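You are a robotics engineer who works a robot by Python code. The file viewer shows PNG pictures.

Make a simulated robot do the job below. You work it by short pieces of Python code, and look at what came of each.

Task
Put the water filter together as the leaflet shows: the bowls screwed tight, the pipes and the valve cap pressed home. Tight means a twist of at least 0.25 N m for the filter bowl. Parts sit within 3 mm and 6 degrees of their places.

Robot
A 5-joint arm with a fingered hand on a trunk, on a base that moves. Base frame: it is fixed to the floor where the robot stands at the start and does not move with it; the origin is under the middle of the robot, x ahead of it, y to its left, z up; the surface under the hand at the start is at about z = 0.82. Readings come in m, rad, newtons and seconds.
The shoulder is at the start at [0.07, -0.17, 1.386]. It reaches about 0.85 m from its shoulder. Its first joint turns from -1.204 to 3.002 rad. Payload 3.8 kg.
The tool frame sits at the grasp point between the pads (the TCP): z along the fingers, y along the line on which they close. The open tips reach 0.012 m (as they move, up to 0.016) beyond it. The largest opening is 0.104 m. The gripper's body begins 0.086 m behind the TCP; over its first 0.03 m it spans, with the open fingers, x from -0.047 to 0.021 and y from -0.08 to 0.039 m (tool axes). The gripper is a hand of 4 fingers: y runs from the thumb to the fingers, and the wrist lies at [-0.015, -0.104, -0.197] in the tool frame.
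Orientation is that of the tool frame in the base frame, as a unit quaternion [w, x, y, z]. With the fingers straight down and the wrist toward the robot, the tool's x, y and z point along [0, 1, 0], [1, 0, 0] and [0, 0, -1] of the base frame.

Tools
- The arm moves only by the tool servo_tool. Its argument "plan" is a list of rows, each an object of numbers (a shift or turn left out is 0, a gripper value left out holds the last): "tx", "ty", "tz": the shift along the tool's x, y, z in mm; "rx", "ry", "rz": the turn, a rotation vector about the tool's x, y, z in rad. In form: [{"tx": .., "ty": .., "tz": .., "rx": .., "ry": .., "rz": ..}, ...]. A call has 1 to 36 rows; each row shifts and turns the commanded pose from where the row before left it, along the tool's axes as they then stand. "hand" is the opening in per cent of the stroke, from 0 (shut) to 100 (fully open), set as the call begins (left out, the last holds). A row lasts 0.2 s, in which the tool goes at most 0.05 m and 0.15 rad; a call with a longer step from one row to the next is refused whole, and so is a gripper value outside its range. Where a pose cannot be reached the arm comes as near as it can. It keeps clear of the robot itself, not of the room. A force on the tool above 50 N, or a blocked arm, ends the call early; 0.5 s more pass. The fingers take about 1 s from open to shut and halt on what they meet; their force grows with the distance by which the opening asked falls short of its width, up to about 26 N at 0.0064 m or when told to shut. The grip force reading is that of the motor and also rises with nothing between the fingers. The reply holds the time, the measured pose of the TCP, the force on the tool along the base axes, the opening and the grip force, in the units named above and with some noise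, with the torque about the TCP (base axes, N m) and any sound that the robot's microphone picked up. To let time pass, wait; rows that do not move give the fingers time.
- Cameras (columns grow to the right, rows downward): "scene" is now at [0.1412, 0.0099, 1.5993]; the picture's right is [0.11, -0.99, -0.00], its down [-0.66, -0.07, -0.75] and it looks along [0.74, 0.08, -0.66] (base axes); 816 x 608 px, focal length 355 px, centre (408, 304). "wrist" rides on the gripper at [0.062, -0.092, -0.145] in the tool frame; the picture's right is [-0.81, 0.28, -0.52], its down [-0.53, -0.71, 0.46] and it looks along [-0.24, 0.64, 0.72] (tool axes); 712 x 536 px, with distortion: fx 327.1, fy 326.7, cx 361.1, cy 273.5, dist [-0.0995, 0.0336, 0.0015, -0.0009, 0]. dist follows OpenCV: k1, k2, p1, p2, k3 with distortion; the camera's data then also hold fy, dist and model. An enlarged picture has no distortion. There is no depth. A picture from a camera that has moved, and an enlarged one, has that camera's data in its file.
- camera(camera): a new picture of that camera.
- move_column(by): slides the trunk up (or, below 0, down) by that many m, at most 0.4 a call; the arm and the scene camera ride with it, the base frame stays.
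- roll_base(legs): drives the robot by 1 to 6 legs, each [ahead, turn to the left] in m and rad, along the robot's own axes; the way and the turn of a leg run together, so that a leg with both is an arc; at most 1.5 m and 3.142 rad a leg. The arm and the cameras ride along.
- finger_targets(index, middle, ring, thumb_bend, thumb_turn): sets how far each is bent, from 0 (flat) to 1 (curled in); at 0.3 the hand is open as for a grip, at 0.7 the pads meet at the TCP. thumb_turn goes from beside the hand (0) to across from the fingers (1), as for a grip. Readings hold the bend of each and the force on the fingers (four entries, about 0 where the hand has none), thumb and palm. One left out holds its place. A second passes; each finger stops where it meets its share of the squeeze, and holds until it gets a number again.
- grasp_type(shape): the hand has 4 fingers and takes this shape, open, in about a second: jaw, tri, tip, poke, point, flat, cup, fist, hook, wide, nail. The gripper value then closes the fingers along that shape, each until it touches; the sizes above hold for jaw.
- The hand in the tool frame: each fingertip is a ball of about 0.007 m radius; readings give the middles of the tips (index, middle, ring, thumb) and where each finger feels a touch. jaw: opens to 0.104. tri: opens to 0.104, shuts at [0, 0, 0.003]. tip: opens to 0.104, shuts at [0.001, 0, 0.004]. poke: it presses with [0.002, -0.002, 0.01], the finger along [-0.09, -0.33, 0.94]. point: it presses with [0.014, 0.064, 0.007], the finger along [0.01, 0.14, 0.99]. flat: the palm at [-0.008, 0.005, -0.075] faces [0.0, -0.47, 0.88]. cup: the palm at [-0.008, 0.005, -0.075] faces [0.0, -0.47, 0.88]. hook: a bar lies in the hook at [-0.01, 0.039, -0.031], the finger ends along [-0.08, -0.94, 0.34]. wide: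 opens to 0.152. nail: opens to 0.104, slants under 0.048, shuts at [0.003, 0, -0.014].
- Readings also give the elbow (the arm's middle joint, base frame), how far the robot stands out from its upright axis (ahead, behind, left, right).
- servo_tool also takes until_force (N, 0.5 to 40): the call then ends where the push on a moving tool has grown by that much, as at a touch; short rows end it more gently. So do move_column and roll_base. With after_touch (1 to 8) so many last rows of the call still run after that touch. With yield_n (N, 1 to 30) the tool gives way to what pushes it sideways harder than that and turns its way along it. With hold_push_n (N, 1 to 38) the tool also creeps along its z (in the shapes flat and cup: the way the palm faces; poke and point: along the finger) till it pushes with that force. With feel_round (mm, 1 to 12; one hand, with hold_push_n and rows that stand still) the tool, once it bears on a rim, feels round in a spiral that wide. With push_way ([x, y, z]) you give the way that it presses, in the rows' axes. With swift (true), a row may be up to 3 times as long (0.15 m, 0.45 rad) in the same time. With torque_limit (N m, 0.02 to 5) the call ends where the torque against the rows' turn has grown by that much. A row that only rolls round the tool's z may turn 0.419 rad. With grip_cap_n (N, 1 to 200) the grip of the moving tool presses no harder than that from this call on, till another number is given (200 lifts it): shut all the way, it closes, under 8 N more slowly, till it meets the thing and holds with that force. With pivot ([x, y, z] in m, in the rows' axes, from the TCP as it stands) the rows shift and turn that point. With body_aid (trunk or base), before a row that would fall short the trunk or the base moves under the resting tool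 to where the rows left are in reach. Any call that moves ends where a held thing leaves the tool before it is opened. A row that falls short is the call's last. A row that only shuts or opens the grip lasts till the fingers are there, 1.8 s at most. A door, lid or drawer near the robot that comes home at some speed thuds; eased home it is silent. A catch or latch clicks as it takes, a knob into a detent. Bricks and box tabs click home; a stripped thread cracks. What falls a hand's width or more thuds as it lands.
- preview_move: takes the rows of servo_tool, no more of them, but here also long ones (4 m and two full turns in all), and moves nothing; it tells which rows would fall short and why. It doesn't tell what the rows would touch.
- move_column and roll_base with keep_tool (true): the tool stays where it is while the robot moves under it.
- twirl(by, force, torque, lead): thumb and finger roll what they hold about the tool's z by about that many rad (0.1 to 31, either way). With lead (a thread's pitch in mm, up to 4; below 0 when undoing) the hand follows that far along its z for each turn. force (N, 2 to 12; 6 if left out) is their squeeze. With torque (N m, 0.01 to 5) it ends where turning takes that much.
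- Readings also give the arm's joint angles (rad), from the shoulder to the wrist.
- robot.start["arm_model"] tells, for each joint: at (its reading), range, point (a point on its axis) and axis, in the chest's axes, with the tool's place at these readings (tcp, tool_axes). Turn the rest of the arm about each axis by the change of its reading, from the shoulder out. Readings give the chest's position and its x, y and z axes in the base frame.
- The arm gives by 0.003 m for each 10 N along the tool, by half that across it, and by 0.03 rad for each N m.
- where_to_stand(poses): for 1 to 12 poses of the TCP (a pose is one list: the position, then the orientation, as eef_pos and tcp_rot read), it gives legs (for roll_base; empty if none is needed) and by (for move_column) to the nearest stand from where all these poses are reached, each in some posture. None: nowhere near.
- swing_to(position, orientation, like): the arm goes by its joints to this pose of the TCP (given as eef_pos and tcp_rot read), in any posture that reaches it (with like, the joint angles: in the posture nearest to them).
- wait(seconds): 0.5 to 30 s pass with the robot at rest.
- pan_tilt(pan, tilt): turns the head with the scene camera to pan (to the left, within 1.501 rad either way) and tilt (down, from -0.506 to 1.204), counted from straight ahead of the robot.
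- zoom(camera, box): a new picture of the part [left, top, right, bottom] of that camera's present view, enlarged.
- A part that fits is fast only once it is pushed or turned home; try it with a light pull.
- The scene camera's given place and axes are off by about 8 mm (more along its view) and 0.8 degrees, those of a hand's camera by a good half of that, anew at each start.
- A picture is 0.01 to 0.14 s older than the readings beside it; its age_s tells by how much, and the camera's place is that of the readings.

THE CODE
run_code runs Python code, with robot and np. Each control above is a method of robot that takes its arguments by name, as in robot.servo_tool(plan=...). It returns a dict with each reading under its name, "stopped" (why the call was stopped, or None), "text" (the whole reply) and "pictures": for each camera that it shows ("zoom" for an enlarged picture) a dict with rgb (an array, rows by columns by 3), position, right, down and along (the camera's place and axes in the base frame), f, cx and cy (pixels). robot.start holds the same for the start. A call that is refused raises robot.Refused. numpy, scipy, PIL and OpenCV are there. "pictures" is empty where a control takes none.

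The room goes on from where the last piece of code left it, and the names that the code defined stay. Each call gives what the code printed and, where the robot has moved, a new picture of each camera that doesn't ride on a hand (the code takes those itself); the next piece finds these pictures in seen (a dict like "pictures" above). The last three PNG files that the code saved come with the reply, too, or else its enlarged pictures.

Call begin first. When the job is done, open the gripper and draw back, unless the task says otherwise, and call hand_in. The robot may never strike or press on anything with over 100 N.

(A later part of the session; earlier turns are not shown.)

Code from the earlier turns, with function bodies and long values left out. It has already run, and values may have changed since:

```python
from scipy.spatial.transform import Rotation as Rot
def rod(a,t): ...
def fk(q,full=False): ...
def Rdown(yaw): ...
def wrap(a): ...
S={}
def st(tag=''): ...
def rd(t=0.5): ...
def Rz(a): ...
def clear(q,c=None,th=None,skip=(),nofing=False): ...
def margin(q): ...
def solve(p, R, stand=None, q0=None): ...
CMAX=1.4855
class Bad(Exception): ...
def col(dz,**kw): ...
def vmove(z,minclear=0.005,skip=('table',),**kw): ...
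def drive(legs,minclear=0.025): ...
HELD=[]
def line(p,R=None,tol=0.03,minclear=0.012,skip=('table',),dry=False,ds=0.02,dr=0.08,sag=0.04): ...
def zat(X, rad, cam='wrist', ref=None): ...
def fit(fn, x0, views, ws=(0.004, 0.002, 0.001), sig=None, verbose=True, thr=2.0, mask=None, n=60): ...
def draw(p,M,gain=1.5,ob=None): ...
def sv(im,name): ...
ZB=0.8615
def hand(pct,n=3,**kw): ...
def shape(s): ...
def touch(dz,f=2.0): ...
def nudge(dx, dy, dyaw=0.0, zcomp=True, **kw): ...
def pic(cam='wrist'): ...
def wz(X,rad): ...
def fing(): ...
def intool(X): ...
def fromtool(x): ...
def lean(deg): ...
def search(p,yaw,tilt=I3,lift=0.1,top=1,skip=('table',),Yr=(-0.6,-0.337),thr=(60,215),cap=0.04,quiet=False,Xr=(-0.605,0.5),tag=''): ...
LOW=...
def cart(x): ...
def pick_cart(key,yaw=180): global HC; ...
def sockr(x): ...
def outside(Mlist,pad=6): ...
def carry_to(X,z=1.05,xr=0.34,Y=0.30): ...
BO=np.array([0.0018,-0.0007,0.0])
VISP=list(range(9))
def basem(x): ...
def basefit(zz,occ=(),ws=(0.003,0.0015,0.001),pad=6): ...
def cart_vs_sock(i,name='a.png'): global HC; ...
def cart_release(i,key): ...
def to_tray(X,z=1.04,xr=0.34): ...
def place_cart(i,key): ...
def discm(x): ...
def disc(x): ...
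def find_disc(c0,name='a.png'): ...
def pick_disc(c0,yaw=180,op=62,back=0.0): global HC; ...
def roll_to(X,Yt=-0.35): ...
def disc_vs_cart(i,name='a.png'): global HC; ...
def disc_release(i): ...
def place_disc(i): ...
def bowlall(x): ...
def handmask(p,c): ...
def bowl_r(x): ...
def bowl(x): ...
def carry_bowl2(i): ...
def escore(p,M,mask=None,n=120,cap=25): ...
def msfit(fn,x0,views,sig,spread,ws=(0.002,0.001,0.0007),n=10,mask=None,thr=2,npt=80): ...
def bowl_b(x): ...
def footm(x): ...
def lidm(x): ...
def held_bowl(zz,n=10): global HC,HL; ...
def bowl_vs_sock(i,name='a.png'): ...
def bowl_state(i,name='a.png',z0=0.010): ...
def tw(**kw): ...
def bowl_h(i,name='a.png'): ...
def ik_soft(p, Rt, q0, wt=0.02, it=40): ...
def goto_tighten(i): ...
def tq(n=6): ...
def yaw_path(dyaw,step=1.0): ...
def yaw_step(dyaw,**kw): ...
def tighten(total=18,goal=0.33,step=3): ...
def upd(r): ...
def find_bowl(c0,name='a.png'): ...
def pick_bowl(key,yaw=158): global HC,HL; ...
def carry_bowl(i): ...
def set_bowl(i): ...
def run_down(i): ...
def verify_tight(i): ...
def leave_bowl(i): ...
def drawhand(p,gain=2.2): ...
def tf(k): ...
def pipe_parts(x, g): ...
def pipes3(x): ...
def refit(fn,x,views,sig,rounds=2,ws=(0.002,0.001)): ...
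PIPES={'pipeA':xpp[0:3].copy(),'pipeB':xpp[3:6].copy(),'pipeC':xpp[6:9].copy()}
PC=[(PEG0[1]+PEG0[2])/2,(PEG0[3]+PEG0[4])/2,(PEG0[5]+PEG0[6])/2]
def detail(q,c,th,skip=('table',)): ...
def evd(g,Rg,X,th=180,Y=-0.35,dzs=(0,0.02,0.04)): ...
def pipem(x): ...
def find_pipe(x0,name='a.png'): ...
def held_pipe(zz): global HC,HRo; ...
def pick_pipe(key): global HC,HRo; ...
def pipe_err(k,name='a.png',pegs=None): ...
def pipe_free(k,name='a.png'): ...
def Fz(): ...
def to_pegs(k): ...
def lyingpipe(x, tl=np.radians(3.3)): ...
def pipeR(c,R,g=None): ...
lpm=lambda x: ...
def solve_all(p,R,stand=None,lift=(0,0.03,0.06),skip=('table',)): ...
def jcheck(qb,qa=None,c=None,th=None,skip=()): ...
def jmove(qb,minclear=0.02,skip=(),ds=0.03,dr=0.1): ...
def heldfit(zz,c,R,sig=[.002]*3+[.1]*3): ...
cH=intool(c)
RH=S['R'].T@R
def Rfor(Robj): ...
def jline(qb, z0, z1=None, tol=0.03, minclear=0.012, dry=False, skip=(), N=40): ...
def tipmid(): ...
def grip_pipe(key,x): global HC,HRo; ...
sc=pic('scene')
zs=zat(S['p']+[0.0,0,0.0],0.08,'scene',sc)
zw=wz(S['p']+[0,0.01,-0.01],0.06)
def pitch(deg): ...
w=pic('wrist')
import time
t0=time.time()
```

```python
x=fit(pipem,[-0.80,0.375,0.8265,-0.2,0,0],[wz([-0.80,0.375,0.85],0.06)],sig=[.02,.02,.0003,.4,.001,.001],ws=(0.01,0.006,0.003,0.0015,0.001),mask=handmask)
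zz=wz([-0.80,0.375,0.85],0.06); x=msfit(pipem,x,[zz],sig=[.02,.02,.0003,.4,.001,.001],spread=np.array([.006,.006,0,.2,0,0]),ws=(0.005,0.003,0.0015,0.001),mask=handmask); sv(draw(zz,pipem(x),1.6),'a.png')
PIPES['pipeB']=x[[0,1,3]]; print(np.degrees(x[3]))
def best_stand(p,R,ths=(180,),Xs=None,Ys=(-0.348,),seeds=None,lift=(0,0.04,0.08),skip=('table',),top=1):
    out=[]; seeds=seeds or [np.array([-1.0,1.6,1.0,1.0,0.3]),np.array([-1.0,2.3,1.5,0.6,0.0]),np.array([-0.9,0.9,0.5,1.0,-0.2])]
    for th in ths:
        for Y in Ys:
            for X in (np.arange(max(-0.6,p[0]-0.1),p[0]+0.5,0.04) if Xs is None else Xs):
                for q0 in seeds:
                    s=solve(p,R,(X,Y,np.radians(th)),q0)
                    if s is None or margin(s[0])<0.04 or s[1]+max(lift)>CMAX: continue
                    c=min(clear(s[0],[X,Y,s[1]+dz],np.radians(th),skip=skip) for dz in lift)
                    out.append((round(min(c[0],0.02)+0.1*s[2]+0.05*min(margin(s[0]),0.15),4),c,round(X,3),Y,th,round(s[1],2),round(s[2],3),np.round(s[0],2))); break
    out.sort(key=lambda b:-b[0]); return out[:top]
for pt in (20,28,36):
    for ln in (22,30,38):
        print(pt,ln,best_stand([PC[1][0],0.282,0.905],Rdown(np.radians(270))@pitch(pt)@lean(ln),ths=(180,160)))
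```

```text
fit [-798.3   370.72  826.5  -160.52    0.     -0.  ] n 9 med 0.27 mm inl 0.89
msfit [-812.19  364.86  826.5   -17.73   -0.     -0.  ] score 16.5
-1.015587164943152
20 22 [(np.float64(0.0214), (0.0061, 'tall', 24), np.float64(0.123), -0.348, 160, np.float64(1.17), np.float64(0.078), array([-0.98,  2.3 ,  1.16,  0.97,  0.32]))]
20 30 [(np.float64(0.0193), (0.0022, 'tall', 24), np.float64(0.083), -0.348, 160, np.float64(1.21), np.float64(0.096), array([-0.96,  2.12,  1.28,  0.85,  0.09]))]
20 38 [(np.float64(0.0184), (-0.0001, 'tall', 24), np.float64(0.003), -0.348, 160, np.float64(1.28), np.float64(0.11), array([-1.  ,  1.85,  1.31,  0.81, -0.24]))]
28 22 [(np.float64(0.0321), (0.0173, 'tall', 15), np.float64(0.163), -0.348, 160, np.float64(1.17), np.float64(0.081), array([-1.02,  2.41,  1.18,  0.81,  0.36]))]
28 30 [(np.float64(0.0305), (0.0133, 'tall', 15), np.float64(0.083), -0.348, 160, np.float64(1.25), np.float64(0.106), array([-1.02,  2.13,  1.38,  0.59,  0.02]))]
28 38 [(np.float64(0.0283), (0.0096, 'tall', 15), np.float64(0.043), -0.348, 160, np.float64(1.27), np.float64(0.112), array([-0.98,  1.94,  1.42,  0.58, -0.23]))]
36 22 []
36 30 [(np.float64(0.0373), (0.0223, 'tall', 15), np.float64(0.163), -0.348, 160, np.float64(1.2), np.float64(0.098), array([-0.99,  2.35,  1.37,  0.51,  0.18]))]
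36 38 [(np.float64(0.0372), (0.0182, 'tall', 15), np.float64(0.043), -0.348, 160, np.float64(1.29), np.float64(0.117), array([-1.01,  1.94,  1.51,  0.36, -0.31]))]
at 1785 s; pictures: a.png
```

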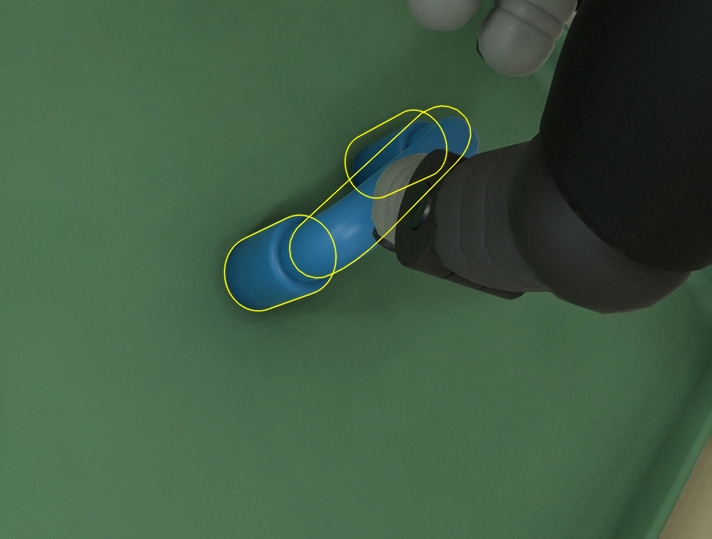

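```python
PIPES['pipeB']=np.array([-0.812,0.366,np.radians(-5)])
LOW.pop('pipeB',None); bC=LOW.pop('pipeC')
for pt,ln in ((28,30),(32,30),(28,38),(33,38)):
    T=pitch(pt)@lean(ln)
    print(pt,ln,'P1',best_stand([PC[1][0],0.282,0.905],Rdown(np.radians(269.5))@T,ths=(170,160,150)))
    print('     P0',best_stand([PC[0][0],0.283,0.905],Rdown(np.radians(269.5))@T,ths=(170,160,150)))
    print('     B',best_stand([-0.812,0.366,0.87],Rdown(np.radians(265))@T,ths=(180,170,160,150),Ys=(-0.338,)))
    print('     C',best_stand([-0.5666,0.2558,0.87],Rdown(np.radians(269))@T,ths=(170,160,150)))
LOW['pipeC']=bC
```

```text
28 30 P1 [(np.float64(0.0318), (0.0135, 'tall', 15), np.float64(0.003), -0.348, 150, np.float64(1.24), np.float64(0.108), array([-1.  ,  2.21,  1.48,  0.57, -0.05]))]
     P0 [(np.float64(0.0317), (0.0134, 'tall', 15), np.float64(-0.086), -0.348, 150, np.float64(1.24), np.float64(0.108), array([-1.  ,  2.21,  1.48,  0.58, -0.05]))]
     B [(np.float64(0.0361), (0.0387, 'low', 5), np.float64(-0.6), -0.338, 150, np.float64(1.15), np.float64(0.086), array([-0.98,  2.21,  1.19,  0.84,  0.03]))]
     C [(np.float64(0.0355), (0.0171, 'low', 12), np.float64(-0.32), -0.348, 150, np.float64(1.19), np.float64(0.109), array([-0.95,  2.27,  1.58,  0.5 ,  0.03]))]
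32 30 P1 [(np.float64(0.036), (0.018, 'tall', 15), np.float64(0.003), -0.348, 150, np.float64(1.26), np.float64(0.112), array([-1.02,  2.22,  1.53,  0.45, -0.08]))]
     P0 [(np.float64(0.0359), (0.0179, 'tall', 15), np.float64(-0.086), -0.348, 150, np.float64(1.26), np.float64(0.112), array([-1.02,  2.22,  1.53,  0.45, -0.08]))]
     B [(np.float64(0.0364), (0.0372, 'low', 5), np.float64(-0.6), -0.338, 150, np.float64(1.18), np.float64(0.094), array([-1.01,  2.21,  1.25,  0.7 , -0.01]))]
     C [(np.float64(0.0356), (0.0179, 'low', 0), np.float64(-0.36), -0.348, 150, np.float64(1.24), np.float64(0.118), array([-1.03,  2.18,  1.64,  0.33, -0.11]))]
28 38 P1 [(np.float64(0.0287), (0.0099, 'tall', 15), np.float64(-0.037), -0.348, 150, np.float64(1.26), np.float64(0.113), array([-0.97,  2.01,  1.49,  0.6 , -0.3 ]))]
     P0 [(np.float64(0.0172), (-0.0016, 'tall', 28), np.float64(-0.126), -0.348, 150, np.float64(1.26), np.float64(0.113), array([-0.97,  2.01,  1.49,  0.6 , -0.3 ]))]
     B [(np.float64(0.0374), (0.0392, 'low', 5), np.float64(-0.6), -0.338, 160, np.float64(1.22), np.float64(0.099), array([-1.  ,  1.87,  1.15,  0.81, -0.23]))]
     C [(np.float64(0.0367), (0.0173, 'low', 12), np.float64(-0.4), -0.348, 150, np.float64(1.25), np.float64(0.119), array([-1.  ,  1.97,  1.59,  0.49, -0.34]))]
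33 38 P1 [(np.float64(0.0343), (0.0152, 'tall', 15), np.float64(-0.037), -0.348, 150, np.float64(1.27), np.float64(0.116), array([-0.99,  2.01,  1.55,  0.45, -0.35]))]
     P0 [(np.float64(0.0268), (0.0077, 'tall', 28), np.float64(-0.126), -0.348, 150, np.float64(1.27), np.float64(0.116), array([-0.99,  2.01,  1.55,  0.46, -0.35]))]
     B [(np.float64(0.0375), (0.0374, 'low', 5), np.float64(-0.56), -0.338, 160, np.float64(1.21), np.float64(0.1), array([-0.98,  1.95,  1.22,  0.66, -0.19]))]
     C [(np.float64(0.0365), (0.0172, 'low', 0), np.float64(-0.36), -0.348, 150, np.float64(1.23), np.float64(0.118), array([-0.96,  2.07,  1.66,  0.35, -0.28]))]
at 1785 s; pictures: none, as the robot has not moved
```

```python
def turn_arm(qb,thb,n=3,minclear=0.025,dry=False,first='arm'):
    # staircase of arm moves and base turns at the present trunk height
    qa=S['q'].copy(); tha=S['th']; d=wrap(np.radians(thb)-tha); qb=np.array(qb,float)
    ta=[0]+[(k+0.5)/n for k in range(n)]+[1]; steps=[]
    for k in range(n):
        steps+=[('a',ta[k+1]),('b',(k+1)/n)]
    steps+=[('a',1)]
    worst=(9,);u=v=0;tr=[]
    for kind,t in steps:
        for s_ in np.linspace(0,1,8)[1:]:
            uu=u+(t-u)*s_ if kind=='a' else u; vv=v+(t-v)*s_ if kind=='b' else v
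            worst=min(worst,clear(qa+(qb-qa)*uu,S['c'],tha+d*vv),key=lambda b:b[0])
        if kind=='a': u=t
        else: v=t
        tr.append(Rz(tha+d*v)@fk(qa+(qb-qa)*u)[0]+S['c'])
    if dry: return worst,np.round(tr,3)
    if worst[0]<minclear: raise Bad('clearance %s'%(worst,))
    for kind,t in steps:
        if kind=='a': jmove(qa+(qb-qa)*t,minclear=minclear*0.5)
        else: drive([[0,wrap(tha+d*t-S['th'])]],minclear=minclear*0.5)
    return worst
shape('tip'); hand(24,5); fing()
TB=pitch(32)@lean(30)
LOW['pipeB']=([-0.845,0.353,0.8],[-0.779,0.379,0.8735])
RB_=Rdown(np.radians(265))@TB
for th in (150,145,140):
    s=solve([-0.812,0.366,0.87],RB_,(S['c'][0],S['c'][1],np.radians(th)),np.array([-1.01,2.21,1.25,0.7,-0.01])); print(th,s and (np.round(s[0],2),s[1],s[2]))
s=solve([-0.79,0.35,0.87],RB_,(S['c'][0],S['c'][1],np.radians(150)),np.array([-1.01,2.21,1.25,0.7,-0.01])); print(s)
vmove(1.0); print(turn_arm(s[0],150,dry=True))
```

```text
touch None ff [0.0, 0.0, 0.0, 0.0, 0.1, 0.0] tips [[0.0, 19.3, 3.4], [-9.0, -4.4, -46.6], [-25.0, -6.9, -56.5], [-0.1, -20.0, 2.5]]
150 (array([-0.99,  2.26,  1.19,  0.78,  0.04]), np.float64(1.1461007120532667), np.float64(0.0852024094790943))
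145 (array([-0.89,  2.4 ,  1.17,  0.91,  0.12]), np.float64(1.0693761546841056), np.float64(0.06236089343707374))
140 None
(array([-1.0188,  2.2014,  1.2826,  0.6679, -0.0221]), np.float64(1.1870864773550043), np.float64(0.09749948220364185))
((0.041, 'wall', 11), array([[-0.857,  0.341,  1.018],
       [-0.734,  0.378,  1.018],
       [-0.863,  0.353,  1.05 ],
       [-0.738,  0.391,  1.05 ],
       [-0.858,  0.343,  1.073],
       [-0.734,  0.38 ,  1.073],
       [-0.79 ,  0.351,  1.078]]))
at 1790 s; pictures: scene
```

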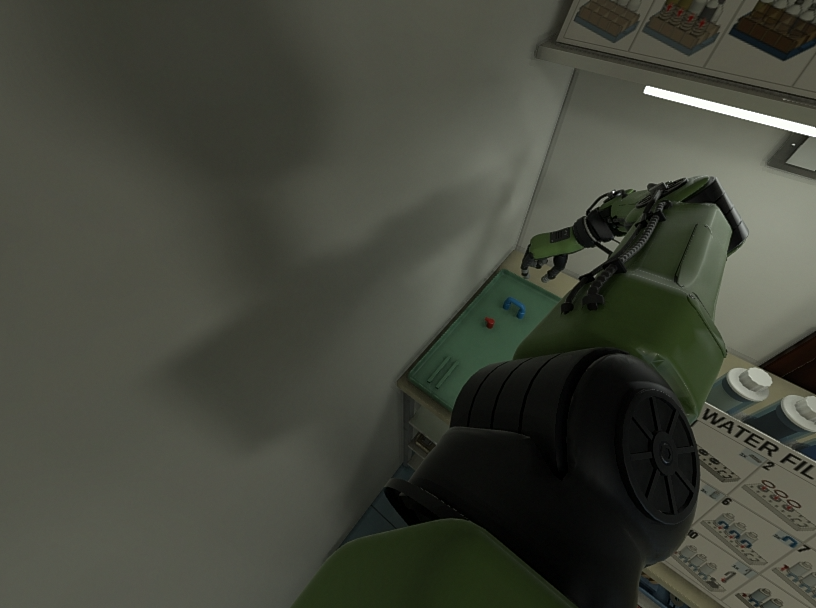

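```python
print(turn_arm(s[0],150)); rd(); st()
print(line((-0.812,0.364,0.94),RB_)); rd(); st()
zz=wz([-0.812,0.366,0.85],0.055); x=msfit(pipem,[-0.812,0.366,0.8265,np.radians(-5),0,0],[zz],sig=[.02,.02,.0003,.4,.001,.001],spread=np.array([.004,.004,0,.1,0,0]),ws=(0.005,0.003,0.0015,0.001),mask=handmask); sv(draw(zz,pipem(x),1.6),'a.png')
w=pic('wrist'); sv(np.clip(w['rgb']*1.6,0,255).astype(np.uint8),'b.png')
```

```text
(0.041, 'wall', 11)
 p [-785.9  352.6 1080. ] yaw -95.2 tilt 42.5 F [0.27, 0.04, 0.5] T [-0.02, 0.02, -0.02] open 0.0254 gf 0.2 | chest [-0.581 -0.347  1.398] th 149.8 q [-1.02  2.2   1.28  0.67 -0.02] 
(0.0347, 'shelf', 30)
 p [-810.7  363.9  939.1] yaw -94.9 tilt 42.9 F [-0.03, 0.21, -0.3] T [0.0, 0.02, 0.0] open 0.0254 gf 0.1 | chest [-0.582 -0.348  1.219] th 149.8 q [-0.99  2.26  1.2   0.76  0.04] 
msfit [-813.52  367.11  826.5   -95.22    0.01   -0.01] score 32.9
at 1807 s; pictures: scene, a.png, b.png
```

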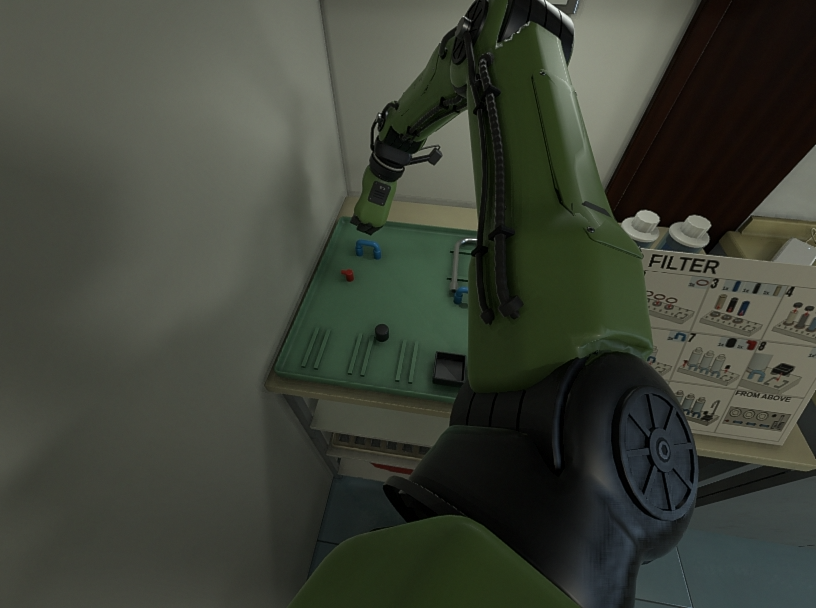

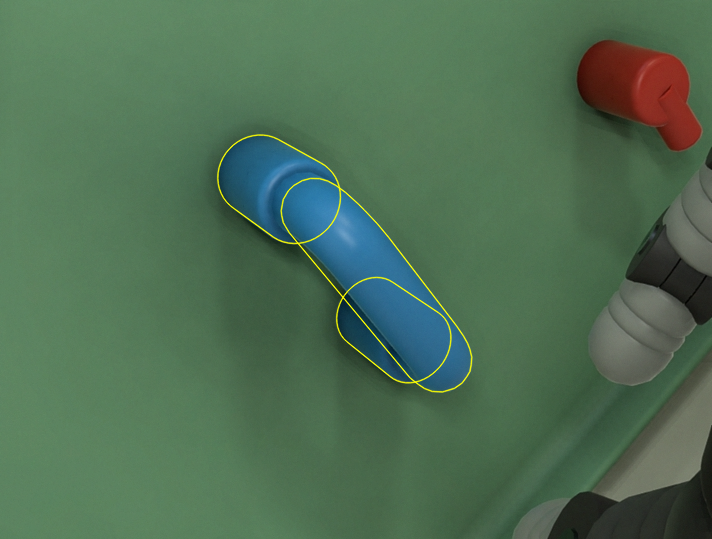

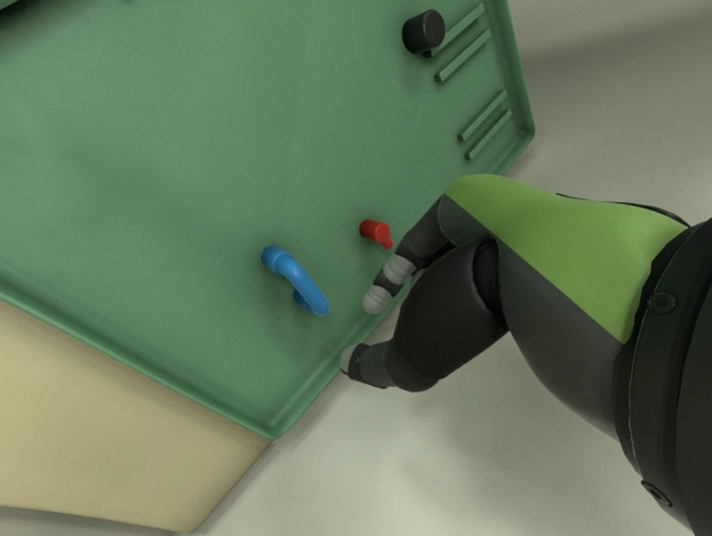

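```python
GB=np.array([0,-0.0005,0.0028])
def fitup(x,name='a.png',zsig=.0003):
    rd(); zz=wz([x[0],x[1],x[2]+0.025],0.045)
    x=fit(pipem,x,[zz],sig=[.006,.006,zsig,.1,.001,.001],ws=(0.004,0.002,0.001),mask=handmask); sv(draw(zz,pipem(x),1.7),name); return x
def grip_bar(key,x):
    global cH,RH
    LOW.pop(key,None); hand(31,5)
    for z in (0.895,0.8664):
        bar=np.array([x[0],x[1],0.8664]); nudge(*(bar-fromtool(GB))[:2],dyaw=wrap(1.5*np.pi+x[3]-S['yaw']))
        r=touch(fromtool(GB)[2]-z,1.5); st()
        if r['stopped']: fing(); raise Bad('touched')
        x=fitup(x); print('bar off (tool)',(intool([x[0],x[1],0.8664])-GB)*1000,np.degrees(wrap(1.5*np.pi+x[3]-S['yaw'])))
    e=np.array([x[0],x[1],0.8664])-fromtool(GB)
    if np.linalg.norm(e[:2])>0.001: nudge(*e[:2]); x=fitup(x); print('bar off (tool)',(intool([x[0],x[1],0.8664])-GB)*1000)
    hand(0,8,grip_cap_n=6); rd(); st(); fing(); cH=intool(x[:3]); RH=S['R'].T@Rz(x[3]); col(0.01)
    HELD[:]=[(cH+RH@[s*0.0225,0,0.008],0.009) for s in (-1,1)]
    for k in range(2):
        rd(); st(); fing(); zz=wz(fromtool(cH+RH@[0,0,0.025]),0.045); c,R,M=heldfit(zz,fromtool(cH),S['R']@RH,sig=[.001]*3+[.1]*3); print(intool(c)*1000,np.degrees(Rot.from_matrix(R).as_euler('ZXY')))
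        if k==0: upd(robot.wait(seconds=10))
    sv(draw(zz,M,1.7),'b.png'); cH=intool(c); RH=S['R'].T@R
grip_bar('pipeB',x)
```

```text
p [-813.2  364.4  897.7] yaw -95.7 tilt 42.8 F [0.1, -0.2, -0.3] T [0.0, -0.02, 0.0] open 0.0328 gf 0.0 | chest [-0.582 -0.346  1.174] th 149.8 q [-0.99  2.27  1.2   0.76  0.05] 
fit [-813.89  367.04  826.52  -99.57    0.02   -0.01] n 114 med 0.09 mm inl 0.95
bar off (tool) [13.0359 14.8465 21.8103] -0.17561167037610834
 p [-811.1  365.3  867.1] yaw -95.6 tilt 42.7 F [-0.3, 0.6, -0.3] T [0.0, 0.0, 0.0] open 0.0328 gf 0.1 | chest [-0.583 -0.347  1.145] th 149.8 q [-0.99  2.26  1.2   0.76  0.05] 
fit [-812.46  367.39  826.51  -97.98    0.02   -0.02] n 83 med 0.07 mm inl 0.98
bar off (tool) [-0.5361 -0.9046 -0.6622] -0.10689834049465514
 p [-811.2  365.3  867. ] yaw -95.5 tilt 42.7 F [-0.1, 0.08, -0.04] T [0.01, -0.01, 0.0] open 0.0102 gf 5.7 | chest [-0.583 -0.347  1.145] th 149.8 q [-0.99  2.27  1.2   0.76  0.05] 
  touch [[-0.0004, 0.0056, 0.0025], None, None, [-0.0001, -0.0072, 0.0018]] ff [5.1, 0.0, 0.0, 0.1, 5.0, 0.1] tips [[-0.2, 11.6, 4.0], [-8.0, -3.2, -58.3], [-25.2, -5.0, -64.5], [-0.2, -11.4, 3.3]]
 p [-812.3  365.6  876.9] yaw -95.6 tilt 42.7 F [0.0, 0.38, -0.11] T [-0.07, 0.02, -0.03] open 0.0102 gf 5.9 | chest [-0.582 -0.347  1.15 ] th 149.8 q [-0.98  2.27  1.2   0.78  0.05] 
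  touch [[-0.0003, 0.0058, 0.0029], None, None, [0.0009, -0.0073, 0.0015]] ff [5.1, 0.0, 0.0, 0.0, 4.9, 0.0] tips [[-0.2, 11.6, 4.0], [-8.0, -3.2, -58.3], [-25.2, -5.0, -64.5], [-0.2, -11.4, 3.3]]
fit [-813.47  367.9   836.26    4.46   -7.93    8.  ] n 73 med 0.09 mm inl 0.96
[16.6934 19.6139 31.5393] [-5.163   0.0897 -0.2444]
 p [-812.2  365.6  876.9] yaw -95.6 tilt 42.7 F [0.18, -0.12, 0.02] T [-0.02, 0.02, 0.0] open 0.0093 gf 6.5 | chest [-0.582 -0.347  1.15 ] th 149.8 q [-0.98  2.27  1.2   0.78  0.05] 
  touch [[0.0009, 0.0074, 0.0032], None, None, [0.0012, -0.0056, 0.0021]] ff [5.3, 0.1, 0.0, 0.0, 5.1, 0.1] tips [[-0.2, 11.6, 4.0], [-8.0, -1.7, -58.7], [-25.0, -3.7, -65.2], [1.0, -12.2, 3.0]]
fit [-813.54  367.09  836.42  -16.68    6.33  -24.44] n 72 med 0.14 mm inl 0.89
[16.3537 20.1731 31.1123] [-7.018  -1.1971  0.4394]
at 1832 s; pictures: scene, a.png, b.png
```

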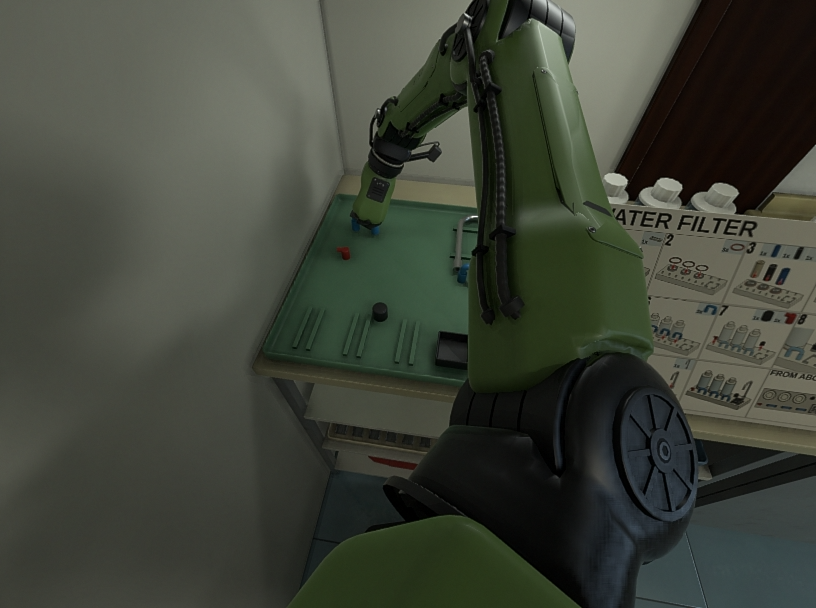

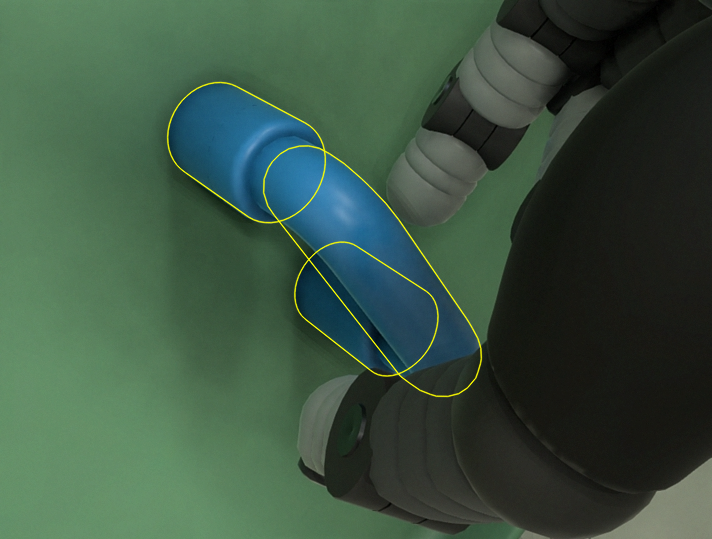

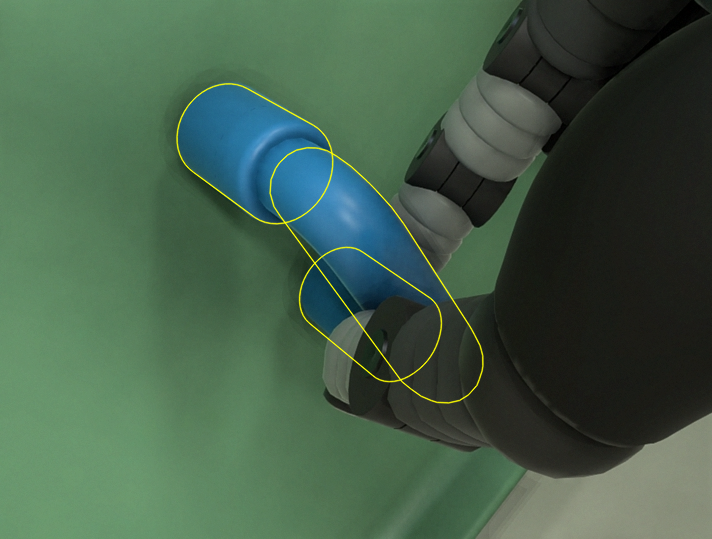

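```python
def look_held(name='b.png'):
    global cH,RH
    rd(); zz=wz(fromtool(cH+RH@[0,0,0.025]),0.045); 
    f=lambda x:pipeR(fromtool(cH+RH@[0,0,0.04])+x[:3]-Rot.from_rotvec(x[3:]).as_matrix()@S['R']@RH@[0,0,0.04],Rot.from_rotvec(x[3:]).as_matrix()@S['R']@RH)
    x=fit(f,np.zeros(6),[zz],sig=[.001]*3+[.1]*3,ws=(0.003,0.002,0.001),mask=handmask,verbose=False); M=f(x); sv(draw(zz,M,1.7),name)
    R=Rot.from_rotvec(x[3:]).as_matrix()@S['R']@RH; c=fromtool(cH+RH@[0,0,0.04])+x[:3]-R@[0,0,0.04]
    cH=intool(c); RH=S['R'].T@R; T=np.array(S['r']['fingertips'])[[0,3]]*1000
    print('t %.0f bar in tool'%S['r']['time_s'],np.round((cH+RH@[0,0,0.04])*1000,1),'ZXY',np.round(np.degrees(Rot.from_matrix(R).as_euler('ZXY')),1),'open %.1f gf %.1f'%(S['r']['opening']*1000,S['r']['gripper_force']),T.round(1).tolist()); return c,R
look_held(); upd(robot.wait(seconds=5)); look_held(); upd(robot.wait(seconds=5)); look_held('a.png')
hand(0,4,grip_cap_n=3)
for k in range(4): look_held(); upd(robot.wait(seconds=6))
look_held(); fing()
```

```text
t 1833 bar in tool [-0.2 -1.6  1.9] ZXY [-6.3 -1.8 -0. ] open 9.3 gf 6.1 [[-0.2, 11.6, 4.0], [1.0, -12.2, 3.0]]
t 1838 bar in tool [-0.1 -1.5  1.7] ZXY [-9.6  1.1  1.4] open 11.1 gf 6.3 [[0.4, 12.5, 4.7], [1.6, -11.1, 3.1]]
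t 1844 bar in tool [-0.2 -1.4  1.6] ZXY [-9.4  0.4  1.7] open 11.4 gf 5.8 [[0.5, 10.7, 3.4], [1.6, -11.1, 3.1]]
t 1845 bar in tool [-0.3 -1.6  1.7] ZXY [-7.3 -2.2  0.9] open 11.3 gf 3.2 [[0.5, 10.7, 3.4], [1.3, -13.1, 2.9]]
t 1852 bar in tool [-0.5 -1.7  1.8] ZXY [-6.2 -1.2  0.4] open 10.4 gf 2.6 [[0.5, 10.7, 3.4], [1.3, -13.1, 2.9]]
t 1858 bar in tool [-0.6 -1.8  1.8] ZXY [-6.2 -1.2  0.2] open 10.4 gf 2.8 [[0.5, 10.7, 3.4], [1.3, -13.1, 2.9]]
t 1865 bar in tool [-0.7 -1.9  1.8] ZXY [-6.2 -1.2  0.1] open 10.4 gf 2.9 [[0.5, 10.7, 3.4], [1.3, -13.1, 2.9]]
t 1871 bar in tool [-0.7 -1.9  1.8] ZXY [-6.2 -1.3 -0. ] open 10.4 gf 3.1 [[0.5, 10.7, 3.4], [1.3, -13.1, 2.9]]
  touch [[-0.0003, 0.0061, 0.0028], None, None, [0.0, -0.0079, 0.0015]] ff [2.5, 0.1, 0.1, 0.0, 2.2, 0.0] tips [[0.5, 10.7, 3.4], [-7.5, -3.2, -54.3], [-24.3, -6.1, -60.9], [1.3, -13.1, 2.9]]
at 1871 s; pictures: scene, a.png, b.png
```

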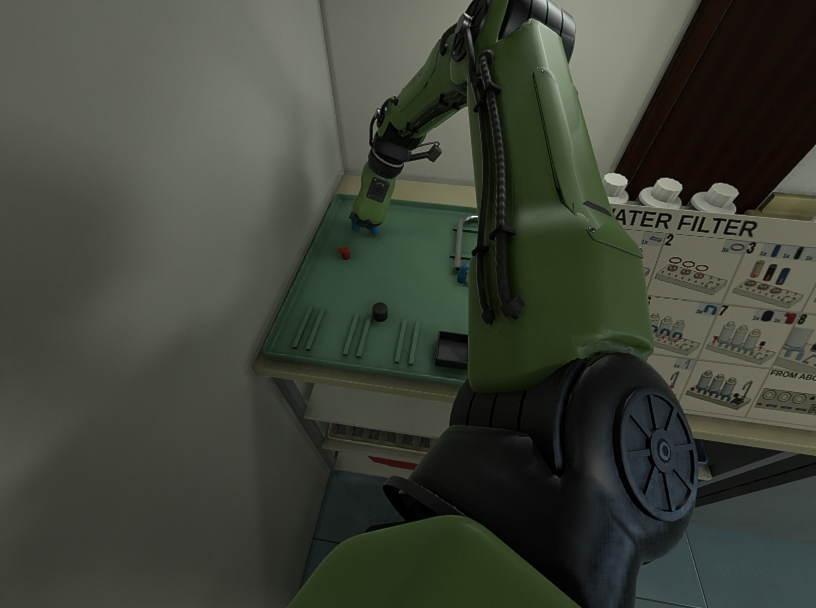

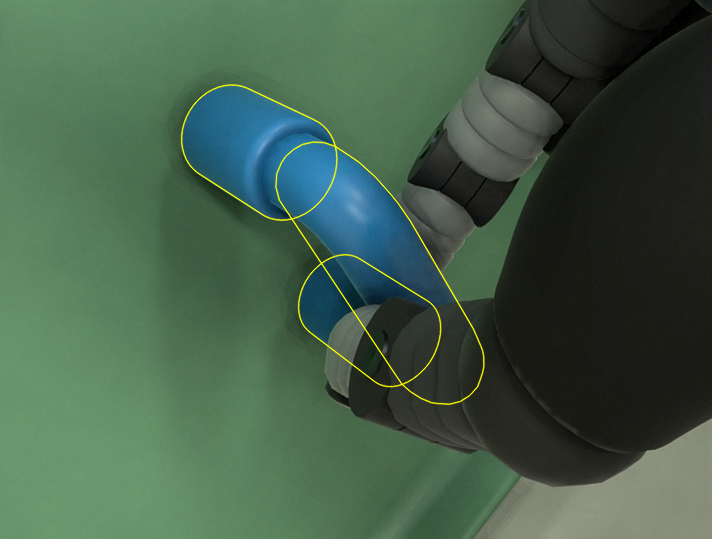

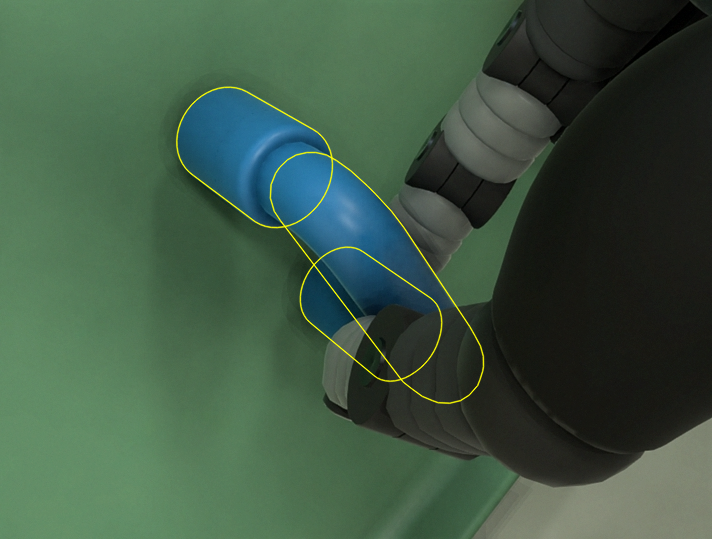

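```python
def tiltof(q,th): return np.degrees(np.arccos((Rz(th)@fk(q)[1]@RH)[2,2]))
def stand_for(k,th=150,Y=-0.348):
    Rt=Rz(np.radians(-0.5))@RH.T; p=np.array([*PC[k][:2],ZB])-Rt@cH
    return p,Rt,best_stand(p,Rt,ths=(th,),Xs=np.arange(p[0]+0.1,p[0]+0.36,0.02),Ys=(Y,),seeds=[np.array([-1.02,2.22,1.53,0.45,-0.08])],lift=(0.02,0.05,0.1,0.15),top=3)
for th in (150,160): 
    for b in stand_for(1,th)[2]: print(b)
best=[]
for q2 in (1.3,1.45,1.6,1.75):
  for q3 in (1.0,1.2,1.4):
    for q4 in (0.3,0.5,0.7):
      for q5 in (-0.3,0,0.3):
        q=np.array([-1.03,q2,q3,q4,q5]); p=Rz(np.pi)@fk(q)[0]+[0,-0.348,0]
        if not 0.27<p[1]<0.33: continue
        cz=min(CMAX,1.10-p[2]); w=min(clear(q,[X,-0.348,cz],np.pi) for X in np.arange(-0.58,0.06,0.04))
        best.append((w,round(tiltof(q,np.pi)),q,np.round(p+[0,0,cz],3),round(cz,2)))
best.sort(key=lambda b:-min(b[0][0],0.04)+b[1]*0.0003)
for b in best[:6]: print(b)
```

```text
(np.float64(0.0369), (0.0183, 'leaf', 20), np.float64(0.025), -0.348, 150, np.float64(1.24), np.float64(0.111), array([-0.99,  2.27,  1.54,  0.44, -0.04]))
(np.float64(0.0365), (0.0183, 'leaf', 20), np.float64(0.045), -0.348, 150, np.float64(1.22), np.float64(0.107), array([-0.96,  2.32,  1.53,  0.48,  0.01]))
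(np.float64(0.0362), (0.0183, 'leaf', 20), np.float64(0.005), -0.348, 150, np.float64(1.26), np.float64(0.113), array([-1.02,  2.22,  1.55,  0.42, -0.1 ]))
(np.float64(0.036), (0.0183, 'leaf', 20), np.float64(0.125), -0.348, 160, np.float64(1.23), np.float64(0.105), array([-1.01,  2.24,  1.41,  0.5 ,  0.09]))
(np.float64(0.0353), (0.0183, 'leaf', 20), np.float64(0.105), -0.348, 160, np.float64(1.25), np.float64(0.108), array([-1.03,  2.19,  1.43,  0.46,  0.04]))
(np.float64(0.0346), (0.0183, 'leaf', 20), np.float64(0.085), -0.348, 160, np.float64(1.26), np.float64(0.111), array([-1.05,  2.14,  1.45,  0.43, -0.01]))
((0.0266, 'tall', 12), 15, array([-1.03,  1.3 ,  1.2 ,  0.5 ,  0.  ]), array([-0.209,  0.277,  0.979]), 1.49)
((0.0206, 'tall', 12), 10, array([-1.03,  1.3 ,  1.2 ,  0.5 , -0.3 ]), array([-0.218,  0.282,  0.984]), 1.49)
((0.0231, 'tall', 43), 19, array([-1.03,  1.45,  1.2 ,  0.5 ,  0.3 ]), array([-0.26 ,  0.286,  1.011]), 1.49)
((0.0176, 'tall', 43), 8, array([-1.03,  1.45,  1.2 ,  0.5 , -0.3 ]), array([-0.278,  0.297,  1.02 ]), 1.49)
((0.0176, 'tall', 43), 12, array([-1.03,  1.45,  1.2 ,  0.5 ,  0.  ]), array([-0.268,  0.293,  1.015]), 1.49)
((0.0135, 'wall', 11), 15, array([-1.03,  1.6 ,  1.2 ,  0.5 ,  0.3 ]), array([-0.321,  0.292,  1.047]), 1.49)
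at 1871 s; pictures: none, as the robot has not moved
```

```python
qc1=np.array([-1.03,1.35,1.15,0.55,0.0]); qc2=np.array([-1.0,1.75,1.33,0.36,0.0])
p=Rz(np.pi)@fk(qc2)[0]+[0,-0.348,0]; print(p, tiltof(qc2,np.pi), [min(clear(qc2,[X,-0.348,cz],np.pi) for X in np.arange(-0.42,0.12,0.02)) for cz in (1.44,1.46,1.48)])
vmove(0.93); print(line((-0.78,0.345,0.93)))
for cz in (1.36,1.40,1.44):
    c0=S['c'].copy(); S['c'][2]=cz; print(cz,turn_arm(qc1,180,dry=True)); S['c'][:]=c0
```

```text
[-0.4056  0.2617 -0.4032] 7.317411746886987 [(-0.0048, 'leaf', 20), (0.0025, 'leaf', 16), (0.0166, 'leaf', 3)]
(0.0672, 'low', 43)
1.36 ((-0.0038, 'low', 44), array([[-0.729,  0.362,  1.009],
       [-0.851,  0.326,  1.009],
       [-0.744,  0.357,  0.96 ],
       [-0.865,  0.317,  0.96 ],
       [-0.749,  0.333,  0.901],
       [-0.866,  0.293,  0.901],
       [-0.805,  0.297,  0.869]]))
1.4 ((0.0203, 'low', 43), array([[-0.729,  0.362,  1.049],
       [-0.851,  0.326,  1.049],
       [-0.744,  0.357,  1.   ],
       [-0.865,  0.317,  1.   ],
       [-0.749,  0.333,  0.941],
       [-0.866,  0.293,  0.941],
       [-0.805,  0.297,  0.909]]))
1.44 ((0.0392, 'shelf', 30), array([[-0.729,  0.362,  1.089],
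       [-0.851,  0.326,  1.089],
       [-0.744,  0.357,  1.04 ],
       [-0.865,  0.317,  1.04 ],
       [-0.749,  0.333,  0.981],
       [-0.866,  0.293,  0.981],
       [-0.805,  0.297,  0.949]]))
at 1877 s; pictures: scene
```

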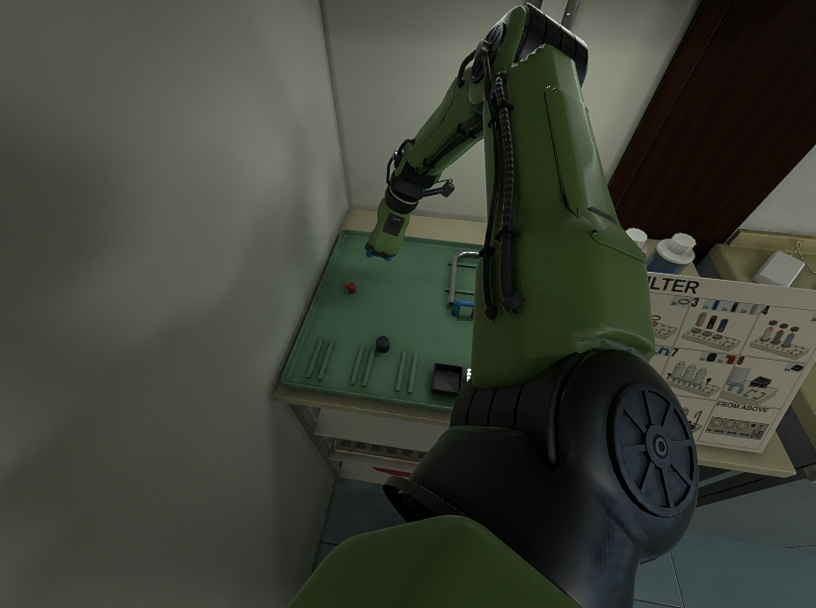

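```python
col(1.44-S['c'][2]); print(turn_arm(qc1,180)); rd(); st(); look_held()
roll_to(-0.44); col(1.48-S['c'][2])
for qc2 in ([-1.0,1.78,1.22,0.45,0],[-1.0,1.8,1.15,0.5,0],[-1.0,1.85,1.2,0.45,0.1],[-0.98,1.8,1.25,0.4,0.1]):
    qc2=np.array(qc2); p=Rz(np.pi)@fk(qc2)[0]+[0,-0.348,1.48]; print(p, round(tiltof(qc2,np.pi)), min(clear(qc2,[X,-0.348,1.48],np.pi) for X in np.arange(-0.44,0.12,0.02)),jcheck(qc2))
```

```text
(0.0408, 'shelf', 30)
 p [-802.9  297.2  945.5] yaw -116.3 tilt 36.9 F [0.37, 0.03, -0.62] T [0.0, 0.0, -0.01] open 0.0108 gf 2.7 | chest [-0.582 -0.348  1.437] th 179.9 q [-1.03  1.35  1.15  0.55  0.  ] 
t 1891 bar in tool [-0.6 -1.8  1.7] ZXY [-26.6 -13.4   1.1] open 10.8 gf 2.7 [[1.2, 12.5, 3.7], [0.6, -12.1, 3.3]]
[-0.4158  0.2922  1.0981] 7 (0.0507, 'leaf', 16) (0.0542, 'wall', 43)
[-0.4227  0.3119  1.1141] 7 (0.0484, 'wall', 43) (0.0473, 'wall', 43)
[-0.4408  0.2936  1.1177] 7 (0.0308, 'wall', 43) (0.0296, 'wall', 43)
[-0.4293  0.2864  1.1052] 8 (0.042, 'wall', 43) (0.0407, 'wall', 43)
at 1894 s; pictures: scene, b.png
```

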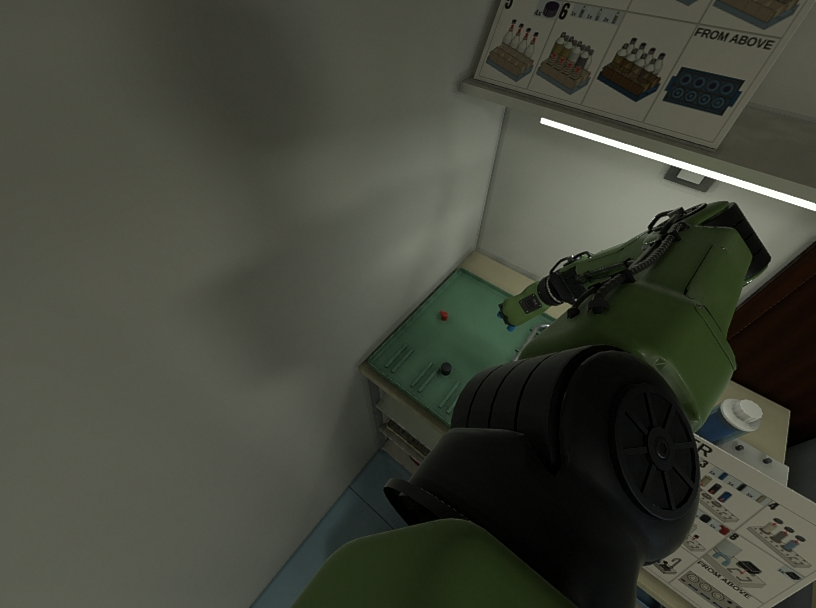

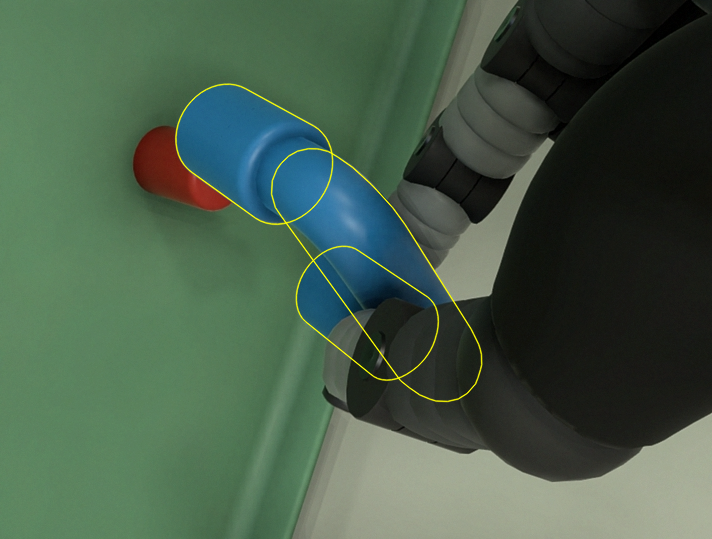

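```python
qc2=np.array([-1.0,1.78,1.22,0.45,0]); jmove(qc2); roll_to(0.115); rd(); st(); look_held()
p1,Rt,_=stand_for(1,160)
s=solve(p1+[0,0.012,0],Rt,(*S['c'][:2],np.radians(160)),np.array([-1.03,2.19,1.43,0.46,0.04])); print(s)
for cz in (1.44,1.46,1.48):
    c0=S['c'].copy(); S['c'][2]=cz; print(cz,turn_arm(s[0],160,n=2,dry=True)); S['c'][:]=c0
```

```text
p [-286.   292.2 1094.6] yaw -100.1 tilt 48.6 F [-0.31, -0.01, -0.59] T [-0.02, 0.0, 0.03] open 0.0108 gf 3.2 | chest [ 0.117 -0.355  1.479] th 179.1 q [-1.    1.78  1.23  0.44 -0.  ] 
t 1901 bar in tool [-0.5 -1.8  1.7] ZXY [-7.2 -0.1  7. ] open 10.8 gf 3.2 [[1.2, 12.5, 3.7], [0.6, -12.1, 3.3]]
(array([-1.008 ,  2.2104,  1.3281,  0.5944,  0.0453]), np.float64(1.220037032702508), np.float64(0.10002607236868065))
1.44 ((0.0168, 'leaf', 16), array([[-0.327,  0.26 ,  1.077],
       [-0.219,  0.325,  1.077],
       [-0.29 ,  0.264,  1.109],
       [-0.182,  0.322,  1.109],
       [-0.215,  0.292,  1.122]]))
1.46 ((0.0273, 'leaf', 3), array([[-0.327,  0.26 ,  1.097],
       [-0.219,  0.325,  1.097],
       [-0.29 ,  0.264,  1.129],
       [-0.182,  0.322,  1.129],
       [-0.215,  0.292,  1.142]]))
1.48 ((0.0371, 'shelf', 29), array([[-0.327,  0.26 ,  1.117],
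       [-0.219,  0.325,  1.117],
       [-0.29 ,  0.264,  1.149],
       [-0.182,  0.322,  1.149],
       [-0.215,  0.292,  1.162]]))
at 1901 s; pictures: scene, b.png
```

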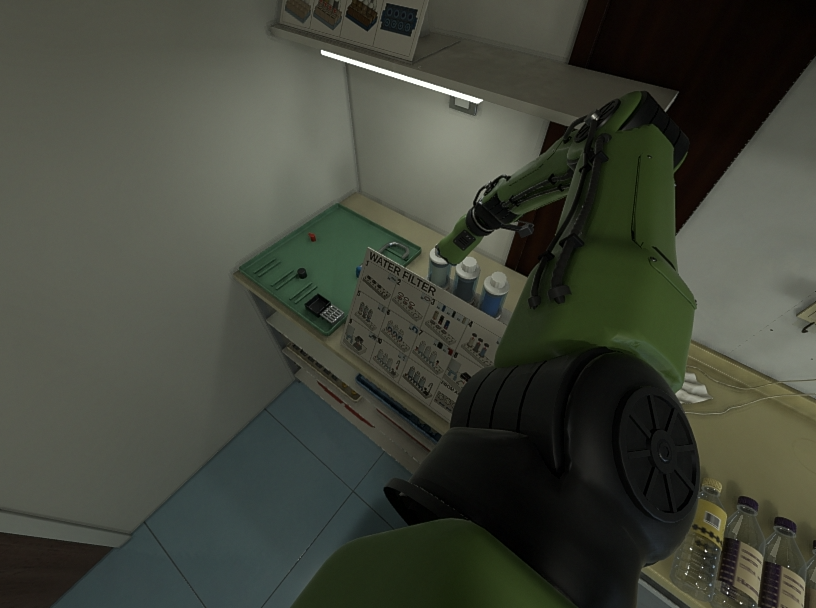

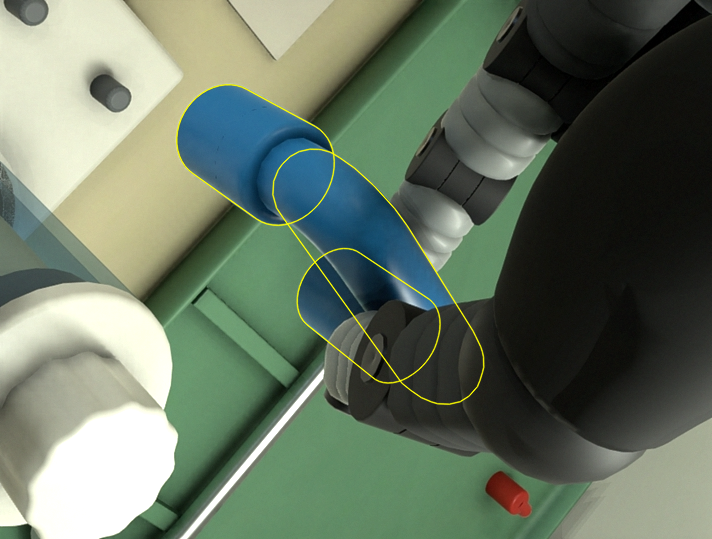

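```python
print(turn_arm(s[0],160,n=2)); rd(); st()
p1,Rt,_=stand_for(1,160)
print(line((p1[0]+0.002,p1[1]+0.006,1.13),Rt)); st()
print([clear(S['q'],S['c']+[0,0,z-S['p'][2]],skip=('table',)) for z in np.arange(1.12,0.89,-0.02)])
vmove(1.02,minclear=0.008,until_force=3); vmove(0.95,minclear=0.008,until_force=3); rd(); st()
def bar_err(k,name='a.png',pegs=None):
    c,R=look_held(); VISP[:]=pegs or [2*k+1,2*k+2]
    zz=wz((c+[*PC[k][:2],ZB+0.02])/2+[0,0,0.01],0.05); M=pipeR(c,R)
    bo=fit(basem,BO,[zz],sig=[.005,.005,.0004],ws=(0.004,0.002,0.001),mask=lambda p,c_:outside(M,3)(p,c_)&handmask(p,c_),n=40); sv(draw(zz,M+basem(bo),1.7),name)
    e=PC[k][:2]+bo[:2]-c[:2]; ey=np.radians(-0.53)-np.arctan2(R[1,0],R[0,0]); print('err mm',e*1000,'yaw',np.degrees(ey),'above peg top mm %.1f'%((c[2]-ZB-0.0147)*1000)); return e,ey
e,ey=bar_err(1,pegs=[3,4])
```

```text
(0.0376, 'shelf', 29)
 p [-219.4  290.2 1161.9] yaw -88.6 tilt 43.3 F [-0.6, 0.1, -0.05] T [0.02, 0.04, 0.03] open 0.0119 gf 3.8 | chest [ 0.117 -0.354  1.478] th 160.2 q [-1.    2.22  1.33  0.59  0.05] 
(0.0566, 'shelf', 29)
 p [-211.4  286.7 1129.6] yaw -89.1 tilt 43.3 F [-0.3, 0.4, 1.1] T [-0.02, 0.01, -0.01] open 0.0115 gf 2.8 | chest [ 0.117 -0.354  1.458] th 160.2 q [-1.01  2.2   1.36  0.56  0.04] 
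[(0.0664, 'leaf', 3), (0.0536, 'leaf', 3), (0.0415, 'leaf', 16), (0.0301, 'leaf', 20), (0.0204, 'leaf', 20), (0.0184, 'leaf', 20), (0.0251, 'leaf', 20), (0.0278, 'tall', 13), (0.0227, 'tall', 14), (0.0191, 'tall', 15), (0.0154, 'tall', 15), (0.0154, 'tall', 15)]
 p [-211.2  287.7  949.9] yaw -89.1 tilt 43.3 F [0.21, 0.3, -0.14] T [0.0, 0.0, 0.02] open 0.0104 gf 3.2 | chest [ 0.117 -0.355  1.278] th 160.2 q [-1.02  2.2   1.36  0.56  0.04] 
t 1924 bar in tool [-0.7 -1.9  1.7] ZXY [ 0.8 -0.3  0.3] open 10.5 gf 3.1 [[-0.1, 11.2, 4.4], [-0.9, -12.4, 3.2]]
fit [ 0.44  1.97 -0.  ] n 50 med 0.05 mm inl 0.98
err mm [-3.1395 -5.4683] yaw -1.2864619207250312 above peg top mm 33.8
at 1924 s; pictures: scene, b.png, a.png
```

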